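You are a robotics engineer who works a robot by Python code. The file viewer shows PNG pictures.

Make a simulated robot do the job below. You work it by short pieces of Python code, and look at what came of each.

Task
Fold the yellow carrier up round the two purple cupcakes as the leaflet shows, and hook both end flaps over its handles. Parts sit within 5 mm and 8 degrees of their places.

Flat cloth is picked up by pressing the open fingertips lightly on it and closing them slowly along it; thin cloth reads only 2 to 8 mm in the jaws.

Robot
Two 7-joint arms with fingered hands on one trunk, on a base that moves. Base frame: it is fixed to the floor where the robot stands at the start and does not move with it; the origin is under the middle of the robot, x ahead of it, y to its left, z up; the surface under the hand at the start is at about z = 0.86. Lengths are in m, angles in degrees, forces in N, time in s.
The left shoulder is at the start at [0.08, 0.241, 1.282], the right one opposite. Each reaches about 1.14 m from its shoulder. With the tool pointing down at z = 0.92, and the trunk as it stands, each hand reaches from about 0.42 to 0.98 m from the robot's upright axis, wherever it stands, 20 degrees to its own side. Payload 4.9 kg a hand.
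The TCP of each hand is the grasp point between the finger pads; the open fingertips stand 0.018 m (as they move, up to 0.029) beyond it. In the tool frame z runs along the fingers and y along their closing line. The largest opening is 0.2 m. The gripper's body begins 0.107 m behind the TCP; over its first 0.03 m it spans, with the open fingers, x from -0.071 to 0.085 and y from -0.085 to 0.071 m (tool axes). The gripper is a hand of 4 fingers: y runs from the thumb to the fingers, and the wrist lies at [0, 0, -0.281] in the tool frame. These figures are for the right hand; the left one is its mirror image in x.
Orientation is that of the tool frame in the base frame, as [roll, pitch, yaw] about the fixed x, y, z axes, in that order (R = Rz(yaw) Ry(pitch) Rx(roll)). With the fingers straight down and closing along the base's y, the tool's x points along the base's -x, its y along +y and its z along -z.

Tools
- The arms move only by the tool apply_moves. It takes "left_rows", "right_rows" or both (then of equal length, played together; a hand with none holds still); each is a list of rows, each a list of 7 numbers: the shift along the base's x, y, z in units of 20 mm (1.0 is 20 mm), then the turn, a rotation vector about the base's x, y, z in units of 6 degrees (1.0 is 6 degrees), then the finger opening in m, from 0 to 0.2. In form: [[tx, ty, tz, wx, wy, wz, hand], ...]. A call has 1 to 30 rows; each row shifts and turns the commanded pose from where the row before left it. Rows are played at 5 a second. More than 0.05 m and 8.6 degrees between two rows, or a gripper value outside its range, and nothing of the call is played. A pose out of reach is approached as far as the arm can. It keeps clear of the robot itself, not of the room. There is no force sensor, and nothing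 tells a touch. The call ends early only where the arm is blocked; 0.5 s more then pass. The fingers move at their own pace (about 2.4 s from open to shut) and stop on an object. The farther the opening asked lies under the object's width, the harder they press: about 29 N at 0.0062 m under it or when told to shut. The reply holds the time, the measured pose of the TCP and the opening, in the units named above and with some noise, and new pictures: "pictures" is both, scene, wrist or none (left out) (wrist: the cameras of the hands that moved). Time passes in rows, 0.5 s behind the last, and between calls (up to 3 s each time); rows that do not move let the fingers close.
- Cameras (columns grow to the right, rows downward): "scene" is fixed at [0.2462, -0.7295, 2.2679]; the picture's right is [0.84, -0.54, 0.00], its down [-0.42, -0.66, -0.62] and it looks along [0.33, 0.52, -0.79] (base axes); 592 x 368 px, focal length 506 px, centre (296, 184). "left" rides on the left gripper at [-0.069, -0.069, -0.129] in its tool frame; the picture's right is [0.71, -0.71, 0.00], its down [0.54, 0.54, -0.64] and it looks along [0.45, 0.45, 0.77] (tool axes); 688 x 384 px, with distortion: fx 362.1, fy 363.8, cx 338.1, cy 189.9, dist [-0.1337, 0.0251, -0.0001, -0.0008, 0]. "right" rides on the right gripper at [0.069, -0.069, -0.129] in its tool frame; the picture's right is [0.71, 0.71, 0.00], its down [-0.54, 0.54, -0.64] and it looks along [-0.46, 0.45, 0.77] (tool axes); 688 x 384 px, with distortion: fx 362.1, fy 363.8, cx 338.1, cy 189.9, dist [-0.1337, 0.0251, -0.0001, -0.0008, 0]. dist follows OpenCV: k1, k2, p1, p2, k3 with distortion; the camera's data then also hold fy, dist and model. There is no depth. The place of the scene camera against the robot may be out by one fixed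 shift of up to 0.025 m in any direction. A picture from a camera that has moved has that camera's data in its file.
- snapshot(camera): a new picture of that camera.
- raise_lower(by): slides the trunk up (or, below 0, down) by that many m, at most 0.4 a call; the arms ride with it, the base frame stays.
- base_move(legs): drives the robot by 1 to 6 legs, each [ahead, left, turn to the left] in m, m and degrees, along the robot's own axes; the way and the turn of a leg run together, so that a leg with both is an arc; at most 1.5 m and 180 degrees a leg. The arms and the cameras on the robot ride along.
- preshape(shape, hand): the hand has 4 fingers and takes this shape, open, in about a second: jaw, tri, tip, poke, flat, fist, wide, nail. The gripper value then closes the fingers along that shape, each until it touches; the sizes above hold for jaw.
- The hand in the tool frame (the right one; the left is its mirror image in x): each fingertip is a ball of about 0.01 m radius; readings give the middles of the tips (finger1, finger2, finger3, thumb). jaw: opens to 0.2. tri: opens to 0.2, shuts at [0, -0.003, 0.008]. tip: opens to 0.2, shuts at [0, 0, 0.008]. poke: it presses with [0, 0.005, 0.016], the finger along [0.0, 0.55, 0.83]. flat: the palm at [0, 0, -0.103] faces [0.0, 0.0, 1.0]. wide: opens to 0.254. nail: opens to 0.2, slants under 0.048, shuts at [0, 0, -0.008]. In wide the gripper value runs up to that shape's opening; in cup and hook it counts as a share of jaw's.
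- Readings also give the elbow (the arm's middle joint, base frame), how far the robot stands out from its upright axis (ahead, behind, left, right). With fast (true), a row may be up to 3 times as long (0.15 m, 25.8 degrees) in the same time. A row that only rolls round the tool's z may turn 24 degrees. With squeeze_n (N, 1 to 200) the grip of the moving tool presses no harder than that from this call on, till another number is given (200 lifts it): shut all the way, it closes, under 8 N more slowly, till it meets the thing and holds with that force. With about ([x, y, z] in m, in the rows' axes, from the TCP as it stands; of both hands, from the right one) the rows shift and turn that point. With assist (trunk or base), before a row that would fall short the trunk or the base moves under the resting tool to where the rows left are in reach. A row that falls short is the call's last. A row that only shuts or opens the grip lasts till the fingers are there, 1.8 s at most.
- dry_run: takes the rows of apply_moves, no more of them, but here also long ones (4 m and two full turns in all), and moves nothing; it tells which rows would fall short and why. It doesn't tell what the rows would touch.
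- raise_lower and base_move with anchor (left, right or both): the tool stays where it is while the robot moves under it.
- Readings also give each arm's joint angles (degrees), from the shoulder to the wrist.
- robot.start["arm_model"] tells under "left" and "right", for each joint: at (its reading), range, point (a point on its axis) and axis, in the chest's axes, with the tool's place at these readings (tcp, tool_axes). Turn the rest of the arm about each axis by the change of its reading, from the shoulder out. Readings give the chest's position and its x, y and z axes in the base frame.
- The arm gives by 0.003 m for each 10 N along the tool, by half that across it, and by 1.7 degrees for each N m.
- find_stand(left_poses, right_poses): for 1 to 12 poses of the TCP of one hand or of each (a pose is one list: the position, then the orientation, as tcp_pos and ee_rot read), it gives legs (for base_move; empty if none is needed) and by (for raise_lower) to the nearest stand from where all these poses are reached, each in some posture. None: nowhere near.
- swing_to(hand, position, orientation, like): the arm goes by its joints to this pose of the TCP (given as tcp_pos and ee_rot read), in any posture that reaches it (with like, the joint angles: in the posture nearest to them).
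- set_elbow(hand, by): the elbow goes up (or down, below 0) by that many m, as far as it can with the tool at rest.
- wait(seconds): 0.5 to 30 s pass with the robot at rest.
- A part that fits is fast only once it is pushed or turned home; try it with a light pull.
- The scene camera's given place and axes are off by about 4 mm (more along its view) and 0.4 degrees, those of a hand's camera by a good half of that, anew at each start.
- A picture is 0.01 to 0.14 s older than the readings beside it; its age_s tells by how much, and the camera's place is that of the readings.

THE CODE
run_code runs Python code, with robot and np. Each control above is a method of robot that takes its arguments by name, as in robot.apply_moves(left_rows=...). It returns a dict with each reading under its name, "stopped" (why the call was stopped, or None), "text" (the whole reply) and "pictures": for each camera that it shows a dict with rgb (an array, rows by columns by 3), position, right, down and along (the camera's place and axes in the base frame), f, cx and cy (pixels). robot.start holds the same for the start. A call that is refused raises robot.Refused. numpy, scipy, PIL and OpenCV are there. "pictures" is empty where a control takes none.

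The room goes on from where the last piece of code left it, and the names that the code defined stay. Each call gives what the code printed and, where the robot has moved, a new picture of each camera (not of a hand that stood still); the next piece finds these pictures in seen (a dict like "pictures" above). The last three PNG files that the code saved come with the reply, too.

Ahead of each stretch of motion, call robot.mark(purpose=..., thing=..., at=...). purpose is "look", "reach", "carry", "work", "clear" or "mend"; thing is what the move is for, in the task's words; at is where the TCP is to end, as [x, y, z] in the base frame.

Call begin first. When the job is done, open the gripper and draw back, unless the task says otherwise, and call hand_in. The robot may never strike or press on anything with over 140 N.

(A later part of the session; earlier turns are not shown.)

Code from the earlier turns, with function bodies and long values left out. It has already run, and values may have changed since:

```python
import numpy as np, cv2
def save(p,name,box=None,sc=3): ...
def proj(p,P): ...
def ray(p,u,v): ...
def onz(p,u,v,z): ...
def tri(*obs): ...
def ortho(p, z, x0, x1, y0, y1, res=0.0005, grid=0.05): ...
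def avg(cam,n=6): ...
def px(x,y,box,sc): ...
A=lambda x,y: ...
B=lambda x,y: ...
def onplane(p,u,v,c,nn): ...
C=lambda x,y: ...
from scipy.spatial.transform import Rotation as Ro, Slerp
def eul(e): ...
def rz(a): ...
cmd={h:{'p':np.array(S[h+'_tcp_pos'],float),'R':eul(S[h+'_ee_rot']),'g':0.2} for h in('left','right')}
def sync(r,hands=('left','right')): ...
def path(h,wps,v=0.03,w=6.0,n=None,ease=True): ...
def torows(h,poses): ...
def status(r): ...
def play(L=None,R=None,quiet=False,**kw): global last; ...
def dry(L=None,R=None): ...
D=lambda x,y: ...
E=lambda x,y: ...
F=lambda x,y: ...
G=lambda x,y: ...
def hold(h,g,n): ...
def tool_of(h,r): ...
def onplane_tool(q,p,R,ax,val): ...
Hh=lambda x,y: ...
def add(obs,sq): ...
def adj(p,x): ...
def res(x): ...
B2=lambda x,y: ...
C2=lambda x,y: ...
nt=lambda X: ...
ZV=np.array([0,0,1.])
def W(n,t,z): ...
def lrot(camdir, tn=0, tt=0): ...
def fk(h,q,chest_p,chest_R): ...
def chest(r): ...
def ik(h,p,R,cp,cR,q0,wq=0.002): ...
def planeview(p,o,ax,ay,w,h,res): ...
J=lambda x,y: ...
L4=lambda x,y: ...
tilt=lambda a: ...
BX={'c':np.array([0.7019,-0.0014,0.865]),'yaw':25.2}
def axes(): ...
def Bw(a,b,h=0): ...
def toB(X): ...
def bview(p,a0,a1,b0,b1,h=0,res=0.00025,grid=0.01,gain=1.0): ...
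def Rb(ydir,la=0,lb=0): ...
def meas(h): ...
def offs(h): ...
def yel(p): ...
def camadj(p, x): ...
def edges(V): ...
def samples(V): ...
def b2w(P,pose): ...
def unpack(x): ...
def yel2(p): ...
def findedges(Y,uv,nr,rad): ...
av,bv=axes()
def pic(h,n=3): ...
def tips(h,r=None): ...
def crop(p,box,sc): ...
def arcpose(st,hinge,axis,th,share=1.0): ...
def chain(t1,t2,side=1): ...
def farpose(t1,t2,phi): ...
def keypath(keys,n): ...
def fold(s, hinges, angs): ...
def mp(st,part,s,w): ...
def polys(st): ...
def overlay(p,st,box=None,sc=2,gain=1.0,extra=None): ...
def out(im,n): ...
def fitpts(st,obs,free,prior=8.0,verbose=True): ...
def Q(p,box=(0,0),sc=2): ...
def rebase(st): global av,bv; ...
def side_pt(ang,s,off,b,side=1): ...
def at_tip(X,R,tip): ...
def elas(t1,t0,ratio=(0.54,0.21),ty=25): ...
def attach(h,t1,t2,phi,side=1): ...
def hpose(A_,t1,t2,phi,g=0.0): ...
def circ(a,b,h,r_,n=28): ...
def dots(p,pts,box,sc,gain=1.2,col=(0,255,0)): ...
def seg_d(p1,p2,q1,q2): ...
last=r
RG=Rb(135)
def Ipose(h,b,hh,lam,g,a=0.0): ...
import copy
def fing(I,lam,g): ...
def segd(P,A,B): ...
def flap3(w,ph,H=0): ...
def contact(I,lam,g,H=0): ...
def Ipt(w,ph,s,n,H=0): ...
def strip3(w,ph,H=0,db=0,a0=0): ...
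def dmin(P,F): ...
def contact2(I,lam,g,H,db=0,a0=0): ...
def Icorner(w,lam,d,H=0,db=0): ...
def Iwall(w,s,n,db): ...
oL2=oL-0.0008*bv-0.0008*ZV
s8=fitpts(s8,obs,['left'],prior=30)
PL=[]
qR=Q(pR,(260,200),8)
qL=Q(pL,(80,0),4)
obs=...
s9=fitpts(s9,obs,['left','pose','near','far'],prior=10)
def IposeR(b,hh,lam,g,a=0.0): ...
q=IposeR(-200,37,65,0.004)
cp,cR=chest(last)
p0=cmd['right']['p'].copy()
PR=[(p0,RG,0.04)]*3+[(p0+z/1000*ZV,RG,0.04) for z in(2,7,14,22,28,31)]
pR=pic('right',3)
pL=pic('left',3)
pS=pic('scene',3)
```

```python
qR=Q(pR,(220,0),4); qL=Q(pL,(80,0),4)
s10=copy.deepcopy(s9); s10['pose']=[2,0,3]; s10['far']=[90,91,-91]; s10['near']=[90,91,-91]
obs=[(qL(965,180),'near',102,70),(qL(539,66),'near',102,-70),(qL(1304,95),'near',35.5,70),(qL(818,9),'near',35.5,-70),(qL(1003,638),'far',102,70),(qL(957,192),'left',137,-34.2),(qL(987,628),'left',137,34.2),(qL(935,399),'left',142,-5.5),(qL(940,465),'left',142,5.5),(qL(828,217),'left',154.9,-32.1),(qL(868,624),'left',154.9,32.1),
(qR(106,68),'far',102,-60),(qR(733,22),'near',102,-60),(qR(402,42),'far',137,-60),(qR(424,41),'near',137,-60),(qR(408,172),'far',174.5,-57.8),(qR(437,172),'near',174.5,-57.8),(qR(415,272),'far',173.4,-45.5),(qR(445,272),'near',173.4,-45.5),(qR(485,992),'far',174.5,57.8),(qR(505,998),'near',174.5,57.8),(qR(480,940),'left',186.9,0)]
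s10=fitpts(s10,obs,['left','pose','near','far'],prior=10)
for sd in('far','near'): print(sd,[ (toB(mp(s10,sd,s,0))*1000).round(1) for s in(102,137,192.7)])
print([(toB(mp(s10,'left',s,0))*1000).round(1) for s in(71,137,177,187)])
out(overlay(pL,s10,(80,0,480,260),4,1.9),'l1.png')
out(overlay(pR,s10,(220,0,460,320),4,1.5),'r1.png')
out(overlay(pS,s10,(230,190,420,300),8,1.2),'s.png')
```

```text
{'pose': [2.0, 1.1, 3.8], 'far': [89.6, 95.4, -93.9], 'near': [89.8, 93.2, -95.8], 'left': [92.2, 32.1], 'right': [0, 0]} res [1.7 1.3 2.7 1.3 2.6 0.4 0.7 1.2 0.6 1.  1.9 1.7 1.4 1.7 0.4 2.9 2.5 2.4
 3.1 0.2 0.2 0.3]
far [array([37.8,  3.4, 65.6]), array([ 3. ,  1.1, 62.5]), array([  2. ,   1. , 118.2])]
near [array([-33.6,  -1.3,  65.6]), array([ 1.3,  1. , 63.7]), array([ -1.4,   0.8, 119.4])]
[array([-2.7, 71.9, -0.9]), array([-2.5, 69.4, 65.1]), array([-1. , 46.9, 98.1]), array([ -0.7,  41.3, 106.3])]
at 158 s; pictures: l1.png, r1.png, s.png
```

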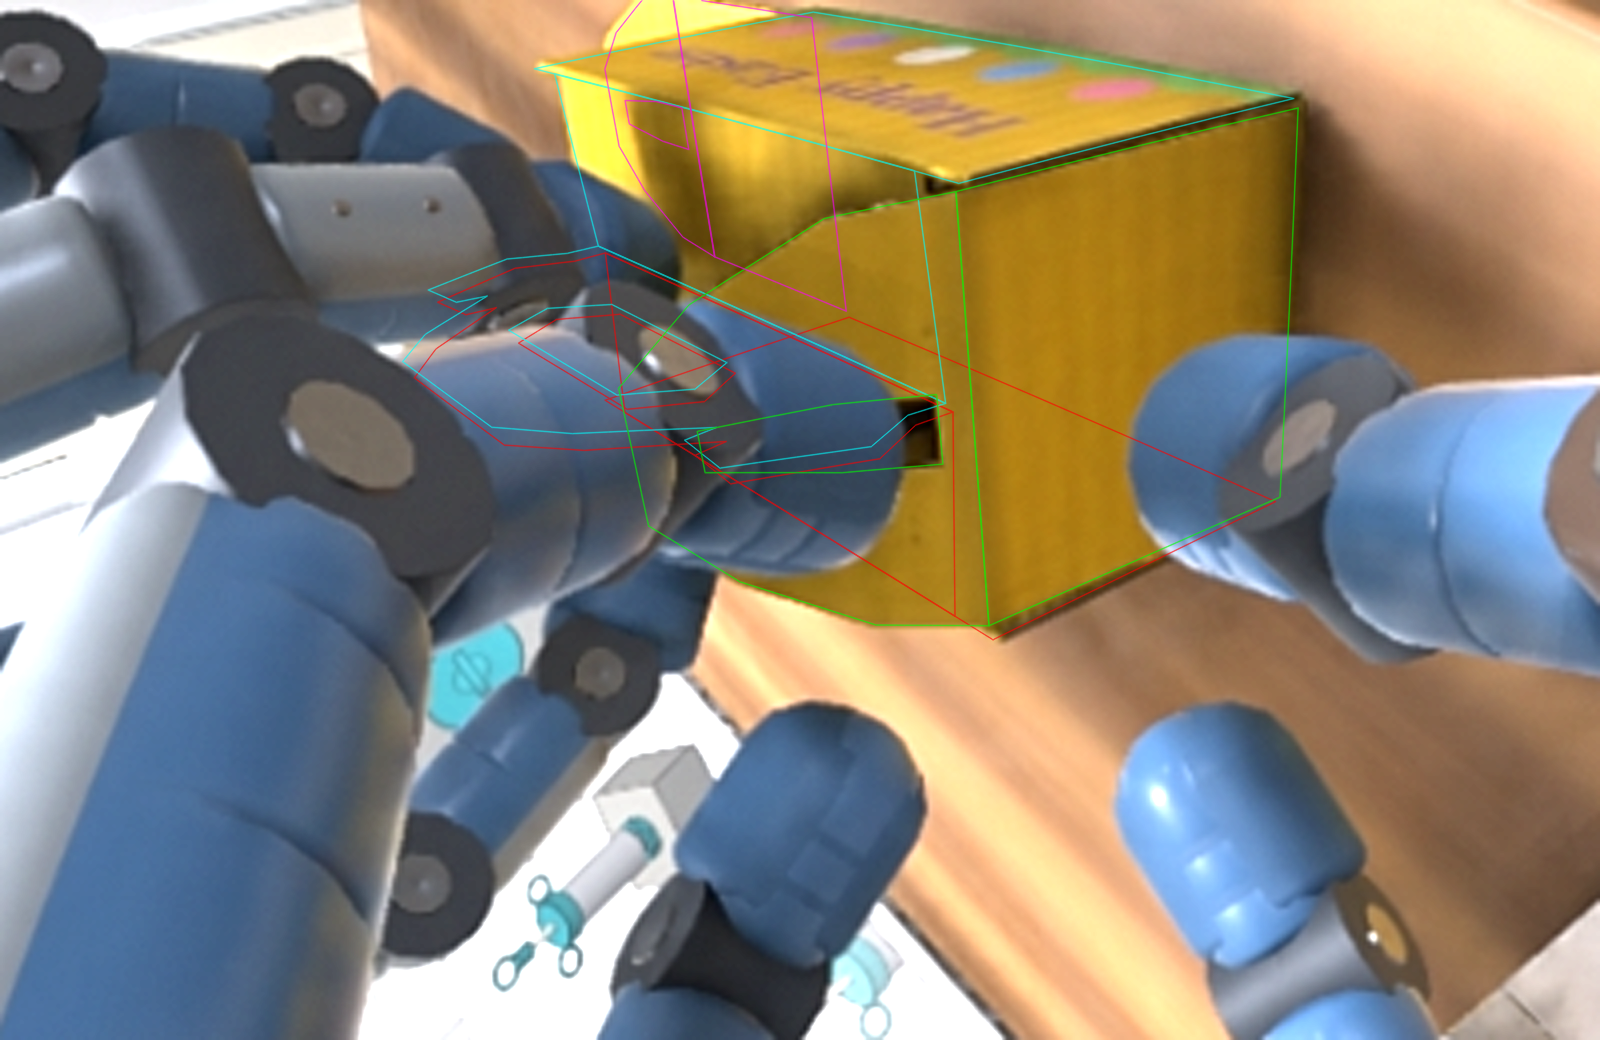

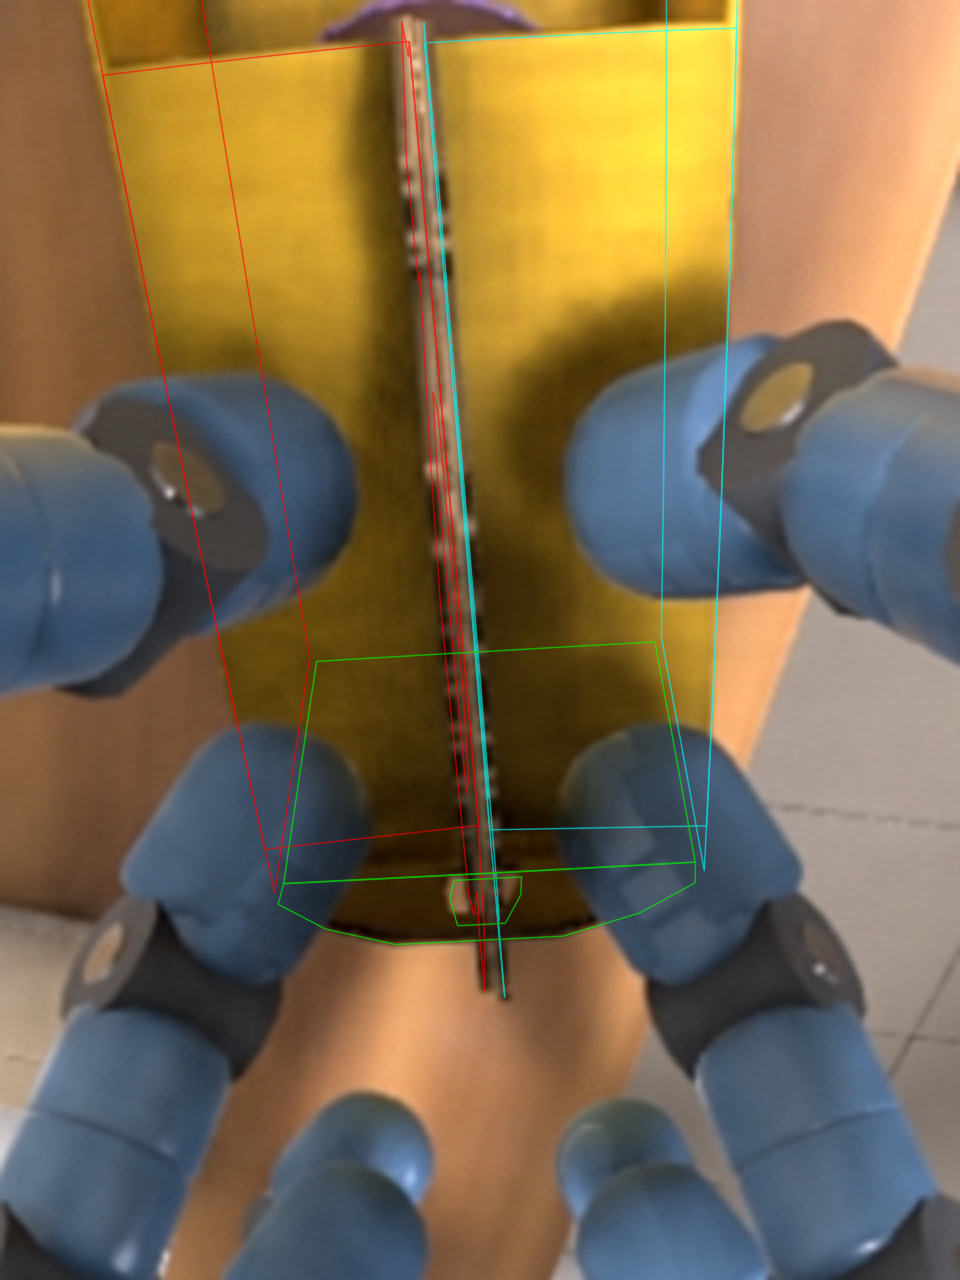

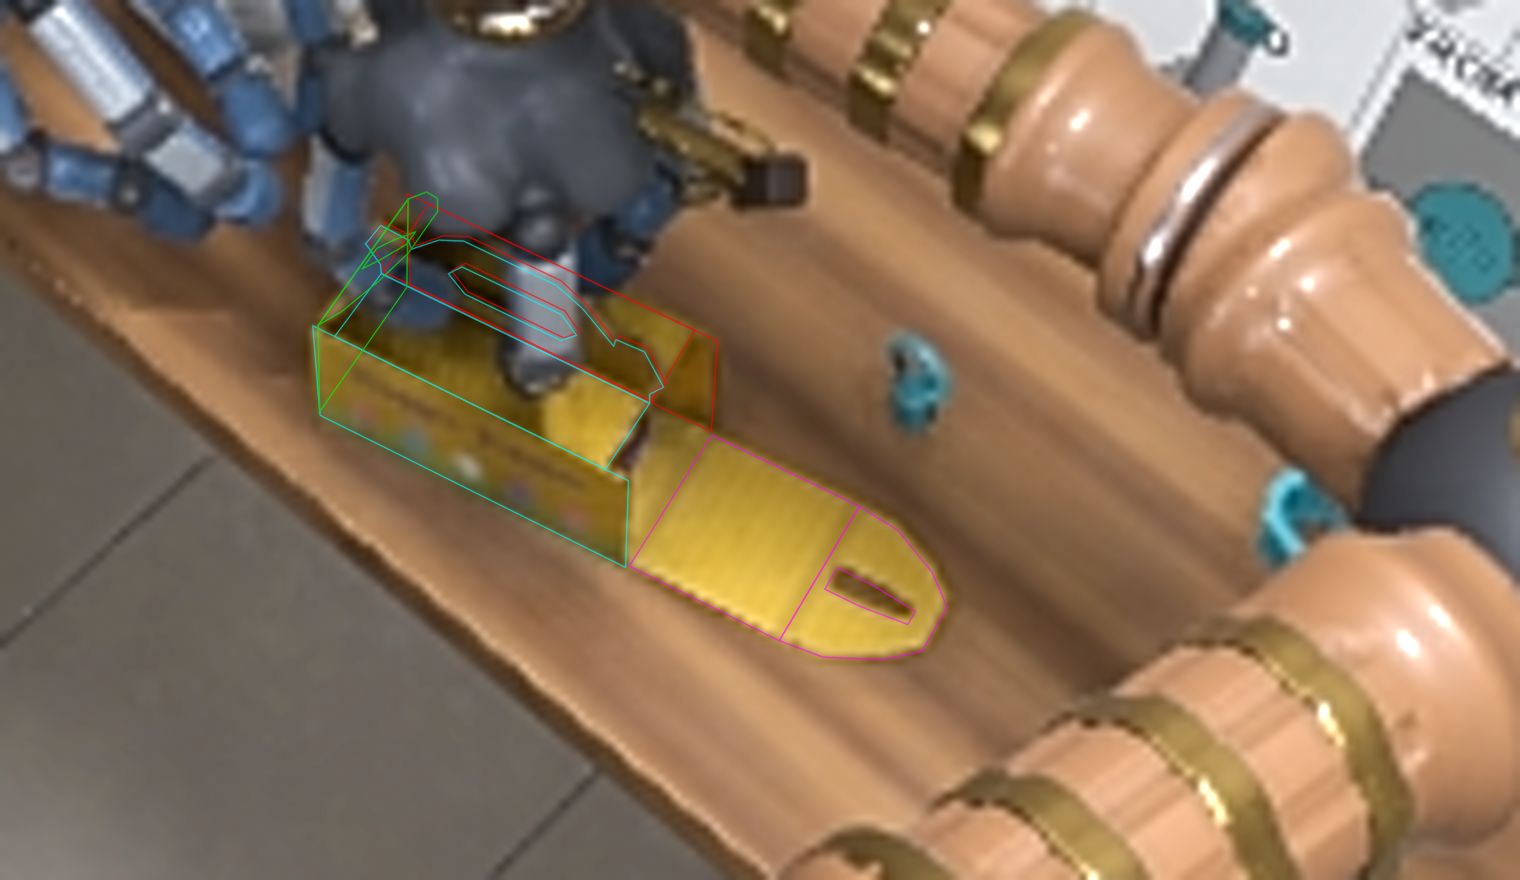

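```python
st=s10; rebase(st); print(BX)
def spheres(h,p,R,g):
    r=0.010+g/2; k=r-0.012; S=[]
    for d in([1,0],[0,1],[-1,0],[0,-1]):
        d=np.array(d); P=[np.r_[d*r,0.008],np.r_[d*(0.031+0.85*k),-0.013],np.r_[d*(0.052+0.9*k),-0.05],np.r_[d*0.055,-0.125]]
        for A,B,n in zip(P,P[1:],(2,3,5)):
            for t in np.linspace(0,1,n+1): S.append(np.r_[A+t*(B-A),0.0105 if n==2 else 0.014])
    S+= [[0,0,-0.136,0.066],[0,0,-0.2,0.045],[0,0,-0.281,0.045],[0.069*(1 if h=='right' else -1),-0.069,-0.129,0.02]]
    S=np.array(S); return np.c_[p+R.apply(S[:,:3]),S[:,3]]
def gap(A,B): return (np.linalg.norm(A[:,None,:3]-B[None,:,:3],axis=2)-A[:,None,3]-B[None,:,3]).min()
def boxpts(st):
    P=[]
    for sd,pg in polys(st):
        for i in range(len(pg)): P+=list(np.linspace(pg[i],pg[(i+1)%len(pg)],12))
    return np.c_[np.array(P),np.full(len(P),0.001)]
RL=Rb(225)
oLv=np.array([0.0,0.0,0.0005]); oRl=np.array([-0.001,-0.0008,0.001])
qr=IposeR(-206,46,65,0.004,-2)
RR0=cmd['right']['R']; sl=Slerp([0,1],Ro.concatenate([RR0,qr[1]]))
PR=path('right',[(Bw(0,-0.025,0.146)+oRl,sl(0.06),0.04),(Bw(-0.002,-0.115,0.158)+oRl,sl(0.4),0.03),(Bw(-0.002,-0.195,0.115)+oRl,sl(0.78),0.012),(qr[0]+oRl,qr[1],0.004)],n=19)
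RL0=cmd['left']['R']; sl2=Slerp([0,1],Ro.concatenate([RL0,RL]))
PL=path('left',[(Bw(0.002,0.115,0.150),sl2(0.2),0.042),(Bw(0,0.06,0.178),sl2(0.6),0.042),(Bw(0,0.008,0.168),sl2(0.95),0.042),(Bw(0,0,0.130)+oLv,RL,0.042)],n=19)
BP=boxpts(st)
for l,rr in zip(PL,PR):
    A=spheres('left',*l);B=spheres('right',*rr); print((toB(l[0])*1000).round(),(toB(rr[0])*1000).round(),'gap',round(gap(A,B)*1000),'L-box',round(gap(A,BP)*1000),'R-box',round(gap(B,BP)*1000),'Rlow',round((B[:,2]-B[:,3]).min()*1000-860.6))
dry(PL,PR);
```

```text
{'c': array([ 6.96637227e-01, -4.73244880e-04,  8.62601770e-01]), 'yaw': 27.704091761389797}
[  3. 123. 109.] [ -2.  -6. 122.] gap 48 L-box 41 R-box 6 Rlow 105
[  3. 122. 122.] [ -1. -20. 143.] gap 65 L-box 44 R-box 13 Rlow 125
[  2. 119. 137.] [ -1. -37. 150.] gap 80 L-box 51 R-box 19 Rlow 130
[  2. 116. 148.] [ -1. -54. 153.] gap 85 L-box 56 R-box 24 Rlow 132
[  2. 112. 155.] [ -2. -70. 156.] gap 90 L-box 59 R-box 33 Rlow 133
[  1. 105. 161.] [ -2. -86. 158.] gap 95 L-box 60 R-box 43 Rlow 133
[  1.  97. 167.] [  -3. -101.  159.] gap 99 L-box 59 R-box 50 Rlow 133
[  1.  88. 172.] [  -3. -115.  159.] gap 103 L-box 58 R-box 58 Rlow 132
[  0.  78. 175.] [  -3. -129.  158.] gap 108 L-box 55 R-box 66 Rlow 131
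[  0.  68. 177.] [  -3. -144.  154.] gap 116 L-box 53 R-box 74 Rlow 127
[ -0.  59. 178.] [  -3. -157.  147.] gap 127 L-box 51 R-box 83 Rlow 121
[ -0.  50. 178.] [  -3. -170.  139.] gap 138 L-box 48 R-box 91 Rlow 113
[ -0.  41. 177.] [  -3. -182.  130.] gap 146 L-box 45 R-box 100 Rlow 104
[ -0.  31. 176.] [  -3. -192.  120.] gap 154 L-box 44 R-box 94 Rlow 93
[ -0.  22. 174.] [  -3. -200.  108.] gap 160 L-box 41 R-box 84 Rlow 81
[ -0.  14. 171.] [  -3. -207.   91.] gap 169 L-box 37 R-box 69 Rlow 64
[ -0.   6. 165.] [  -3. -212.   69.] gap 177 L-box 31 R-box 51 Rlow 42
[ -0.   2. 142.] [  -3. -216.   51.] gap 175 L-box 12 R-box 36 Rlow 24
[  0.   0. 131.] [  -3. -217.   43.] gap 173 L-box 7 R-box 30 Rlow 16
every row is in reach
left fingertips at the last pose, as now bent (base frame): [[0.667, 0.008, 0.984], [0.687, -0.031, 0.984], [0.726, -0.011, 0.984], [0.706, 0.028, 0.984]]
right fingertips at the last pose, as now bent (base frame): [[0.77, -0.189, 0.921], [0.808, -0.168, 0.921], [0.816, -0.185, 0.882], [0.778, -0.205, 0.883]]
at 158 s; pictures: scene
```

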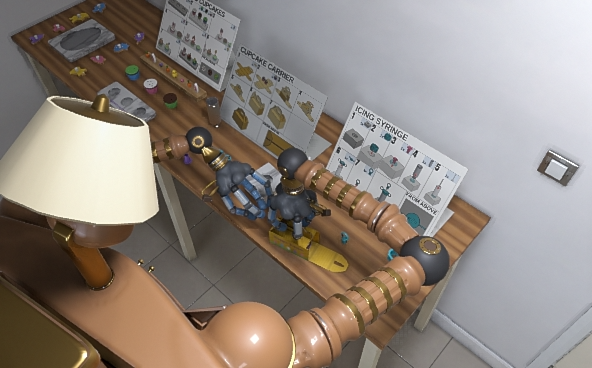

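```python
gs_=[0.04]*6+[0.034,0.028,0.022,0.016,0.010]+[0.004]*8
PR=[(p,R,g) for (p,R,_),g in zip(PR,gs_)]
robot.mark(purpose="reach",thing="handles (left hand) and right end flap (right hand) of the yellow carrier",at=PL[-1][0].tolist())
r=play(L=PL,R=PR,squeeze_n=20)
print(tips('right')*1000);print(tips('left')*1000)
pR=pic('right',3);pL=pic('left',3);pS=pic('scene',3)
out(overlay(pL,st,(200,0,480,340),4,1.4),'l1.png')
out(overlay(pR,st,None,2,1.3),'r1.png')
out(overlay(pS,st,(220,160,440,310),7,1.2),'s.png')
```

```text
t 162.4 stopped None
left [0.6954, -0.0012, 0.993] [179.9, 0.3, -17.0] g 0.0426 err mm [-1.2 -0.7 -0.1] deg [-0.   0.3  0.3] J [26.4, 85.7, -96.2, 108.5, 83.8, -85.5, -49.9] elb [0.4319, 0.3182, 1.311]
right [0.7955, -0.1937, 0.9055] [123.7, -39.8, -175.1] g 0.0039 err mm [0.8 0.5 0.2] deg [-0.2 -0.1  0.3] J [75.6, 48.4, -90.7, 91.4, 112.4, -77.9, -38.9] elb [0.5799, -0.6693, 1.0533]
[[ -11.91006542 -204.5745263    47.87381168]
 [   6.1960976  -205.50605285   46.62516473]
 [   7.77865435 -212.70198213   31.10214582]
 [ -11.30989785 -213.49389019   30.34712497]]
[[-23.79132694  21.89873745 122.16241765]
 [-22.99902225 -21.51520184 122.55245429]
 [ 19.92603209 -21.93019582 122.63899743]
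 [ 20.96725769  22.05991112 121.8412875 ]]
at 162 s; pictures: scene, right, left, l1.png, r1.png, s.png
```

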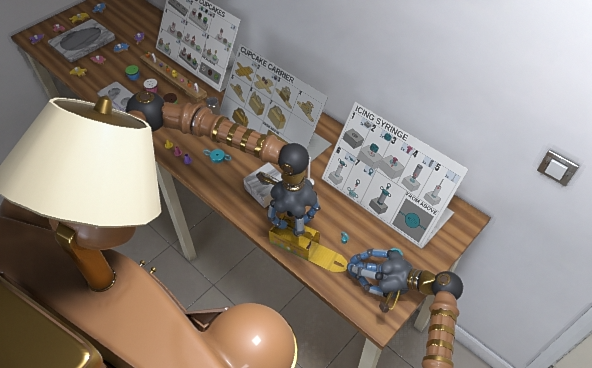

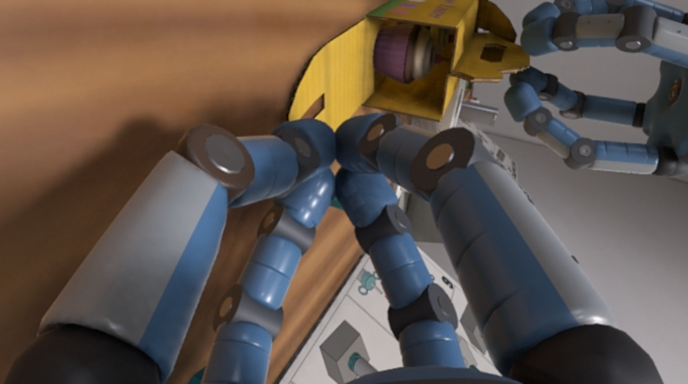

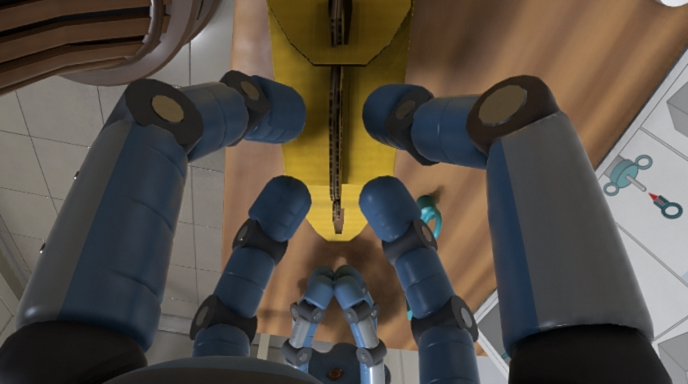

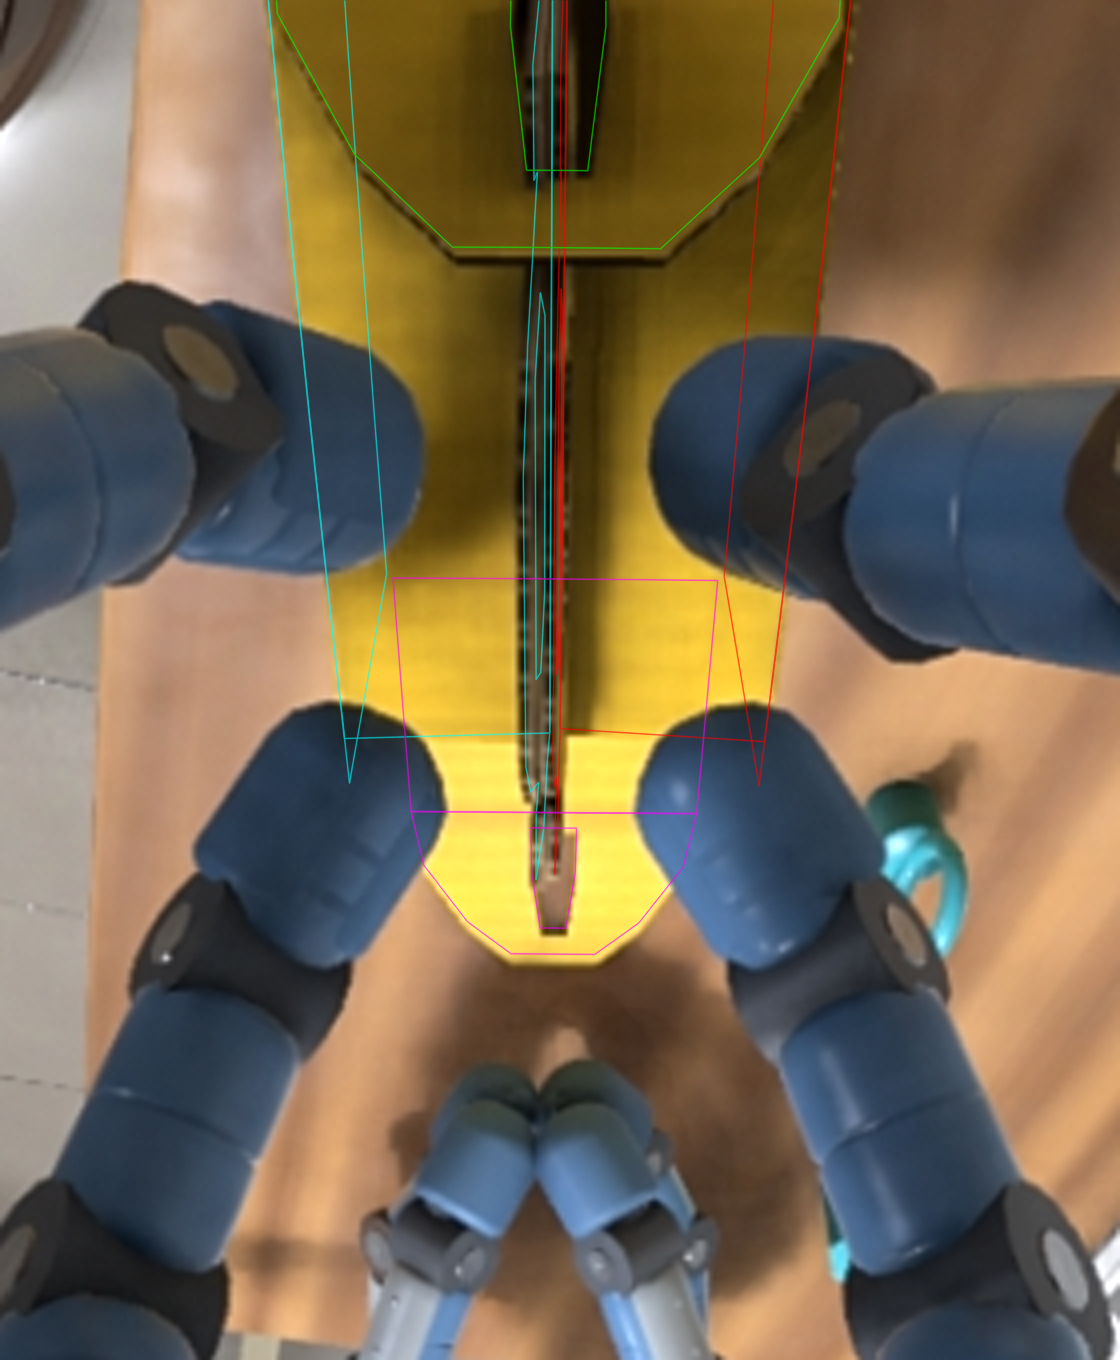

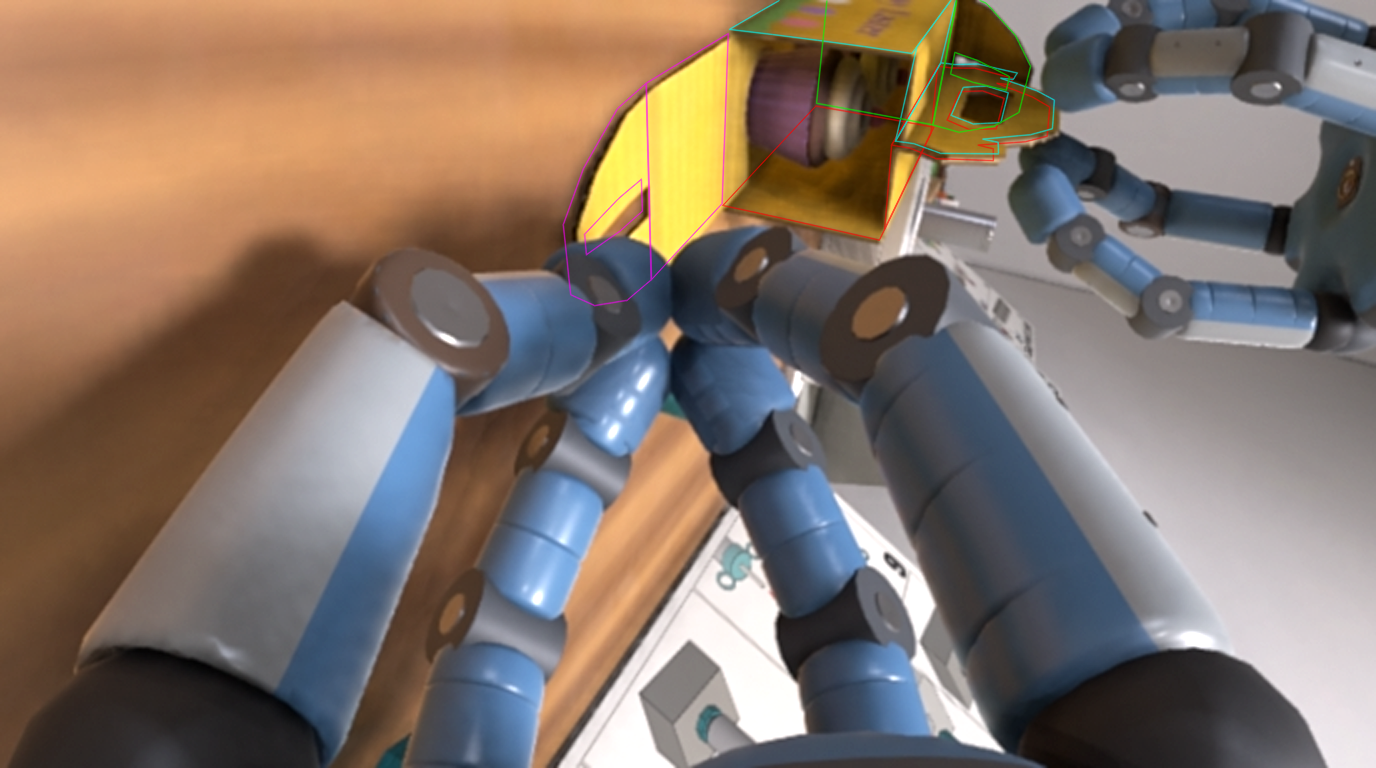

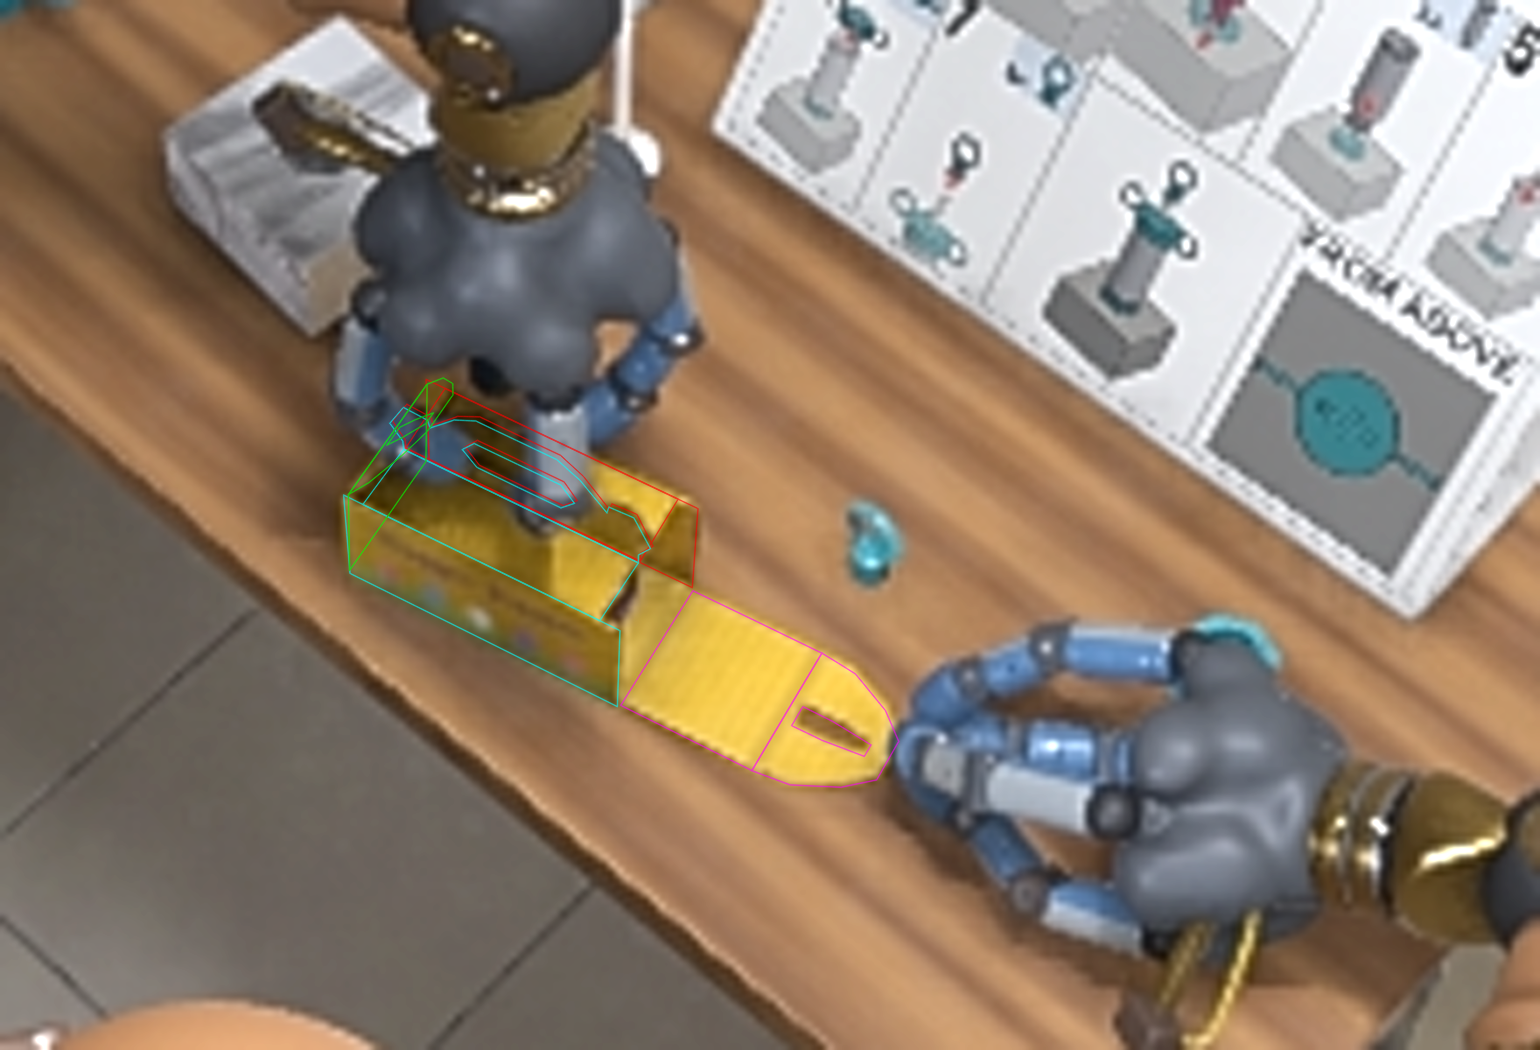

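```python
oLv=np.array([0.0,0.0,0.0005])+0.0013*av
PL=[(Bw(0,-0.001,z/1000)+oLv,RL,g) for z,g in[(125,.042),(114,.042),(102,.038),(92,.034),(86,.029),(83,.023),(81.5,.018),(80.3,0.0),(80,0.0)]]
robot.mark(purpose="reach",thing="handles of the yellow carrier",at=PL[-1][0].tolist())
r=play(L=PL,squeeze_n=20)
print(tips('left')*1000)
pR=pic('right',3);pL=pic('left',3)
out(overlay(pL,st,(200,0,480,340),4,1.4),'l1.png')
out(overlay(pR,st,(260,0,620,180),5,1.3),'r1.png')
```

```text
t 164.8 stopped None
left [0.6992, -0.0016, 0.9464] [-179.9, 0.2, -17.4] g 0.0073 err mm [ 0.9 -0.8  3.3] deg [ 0.2  0.2 -0.1] J [25.7, 82.5, -99.8, 106.3, 79.8, -83.0, -51.2] elb [0.4337, 0.315, 1.2894]
right [0.7954, -0.1938, 0.9053] [123.7, -39.7, -175.1] g 0.0039 err mm [0.7 0.4 0. ] deg [-0.2 -0.2  0.3] J [75.4, 48.2, -90.8, 90.8, 112.4, -77.9, -39.4] elb [0.5778, -0.6657, 1.0544]
[[ -8.57074017   7.75989123  75.54768545]
 [ -7.82699303 -11.5487074   76.37524768]
 [ 11.47827001 -10.80561121  76.25430442]
 [ 10.30830893   7.22986576  75.72255113]]
at 165 s; pictures: scene, left, l1.png, r1.png
```

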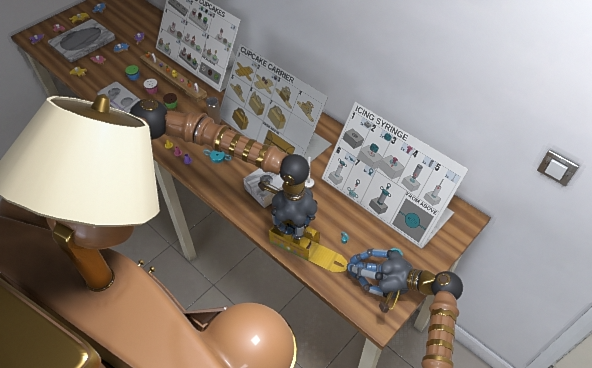

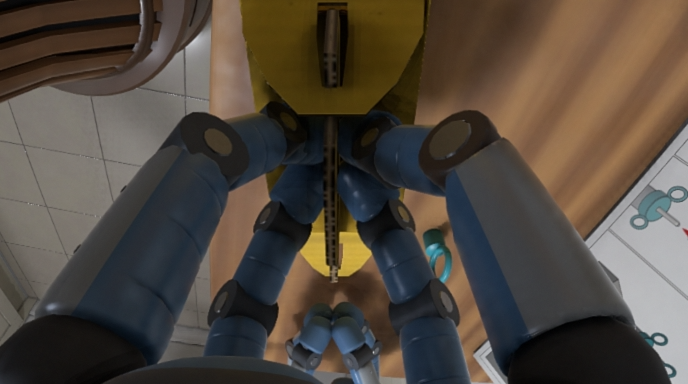

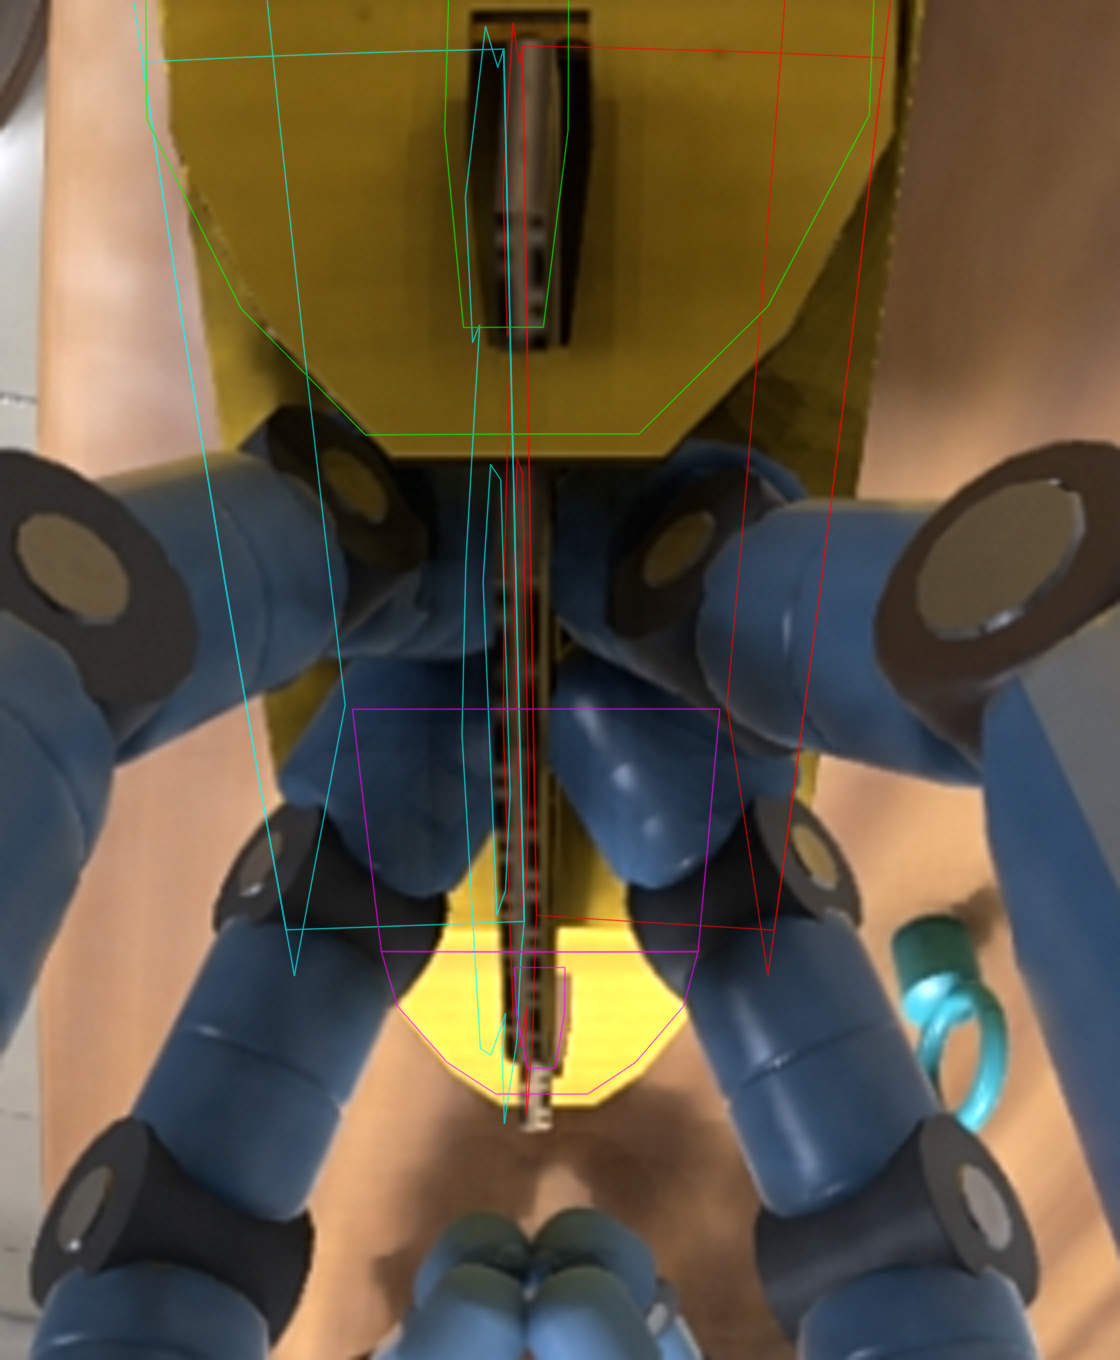

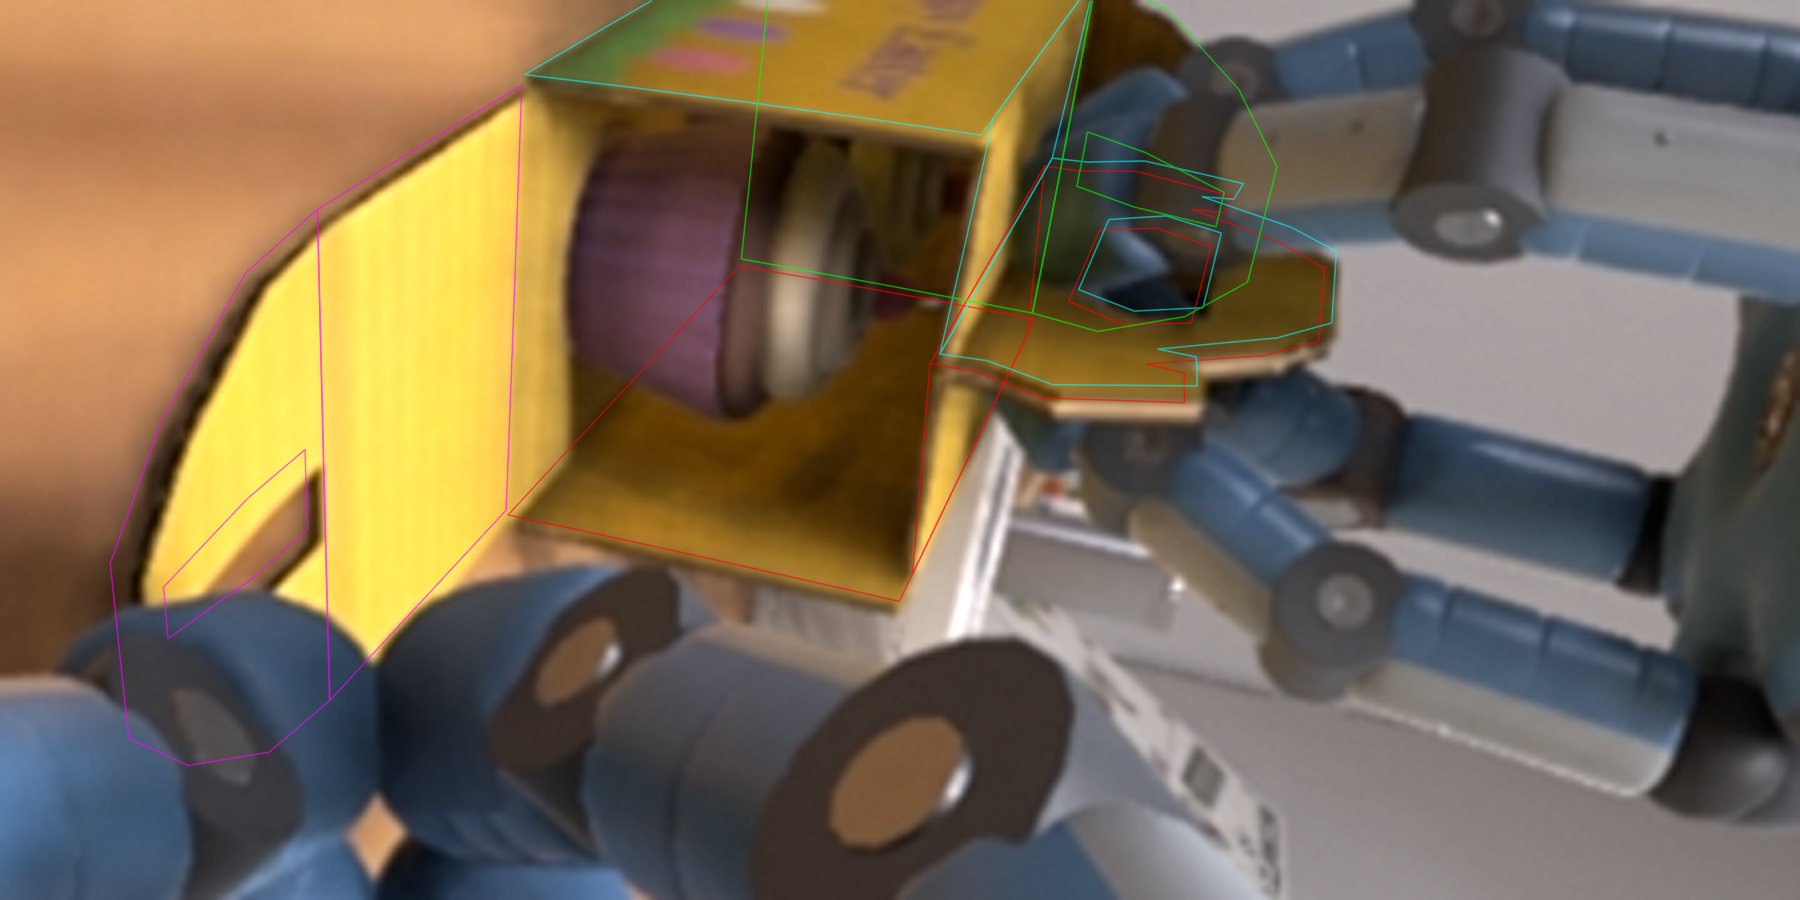

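```python
oRl=np.array([-0.0012,-0.0005,0.0005])
pL0=cmd['left']['p'].copy()
ups=[2,6,13,23,35,47,59,70,79,85,88.5,90,90,90]
bs=[205.5,205.5,205.5,205.5,204,200,193,184,173,162,153,146.5,143,142]
hs=[45,43,41,39,38,37,37,37,37,37,37,37,37,37]
PL=[];PR=[]
for up,b,hh in zip(ups,bs,hs):
    q=IposeR(-b,hh,65,0.004,0.5); PR.append((q[0]+oRl,q[1],0.004)); PL.append((pL0+up/1000*ZV,RL,0.0))
    H=max(up-4,0); print(up,b,round(dmin(strip3(-1,2,H,2,0)[2],fing((b,hh),65,4))[0]-10.9,1))
r=dry(PL,PR)
if r['text'].startswith('every row'):
    robot.mark(purpose="reach",thing="right end wall of the yellow carrier (carrier lifted by its handles)",at=PR[-1][0].tolist())
    r=play(L=PL,R=PR,squeeze_n=20)
    print(tips('right')*1000);print(tips('left')*1000)
    pR=pic('right',3);pL=pic('left',3);pS=pic('scene',3)
    save(pR,'r1.png',sc=2);save(pL,'l1.png',sc=2);save(pS,'s.png',(240,170,420,300),8)
```

```text
2 205.5 38.1
6 205.5 34.4
13 205.5 26.2
23 205.5 16.0
35 204 6.2
47 200 1.1
59 193 1.9
70 184 3.7
79 173 4.5
85 162 3.6
88.5 153 2.0
90 146.5 0.7
90 143 -0.5
90 142 -0.8
every row is in reach
left fingertips at the last pose, as now bent (base frame): [[0.685, 0.003, 1.024], [0.694, -0.015, 1.024], [0.711, -0.004, 1.024], [0.702, 0.011, 1.024]]
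right fingertips at the last pose, as now bent (base frame): [[0.755, -0.129, 0.9], [0.771, -0.122, 0.9], [0.775, -0.128, 0.884], [0.758, -0.136, 0.884]]
t 167.9 stopped None
left [0.6977, -0.0031, 1.0326] [-179.9, 0.2, -17.4] g 0.0085 err mm [-0.6 -2.3 -0.5] deg [ 0.2  0.2 -0.1] J [26.1, 88.4, -93.2, 108.9, 87.3, -87.6, -50.2] elb [0.4347, 0.3225, 1.3355]
right [0.7683, -0.1369, 0.8956] [123.6, -39.9, -175.5] g 0.0039 err mm [ 1.4 -0.8 -0.2] deg [-0.2  0.  -0.2] J [73.0, 46.1, -92.7, 94.5, 109.1, -72.4, -35.1] elb [0.5814, -0.6487, 1.0412]
[[  -9.47862422 -141.5728107    38.00809415]
 [   8.61804585 -142.64854155   36.73792271]
 [  10.12556901 -149.8272367    21.19946365]
 [  -8.96957255 -150.46307815   20.46375002]]
[[ -9.5373024    4.50211682 164.13667163]
 [ -9.56576977 -11.05372946 163.97907673]
 [  9.10262604 -10.09475314 163.15970959]
 [  7.14967752   4.90049285 162.91765662]]
at 168 s; pictures: scene, right, left, r1.png, l1.png, s.png
```

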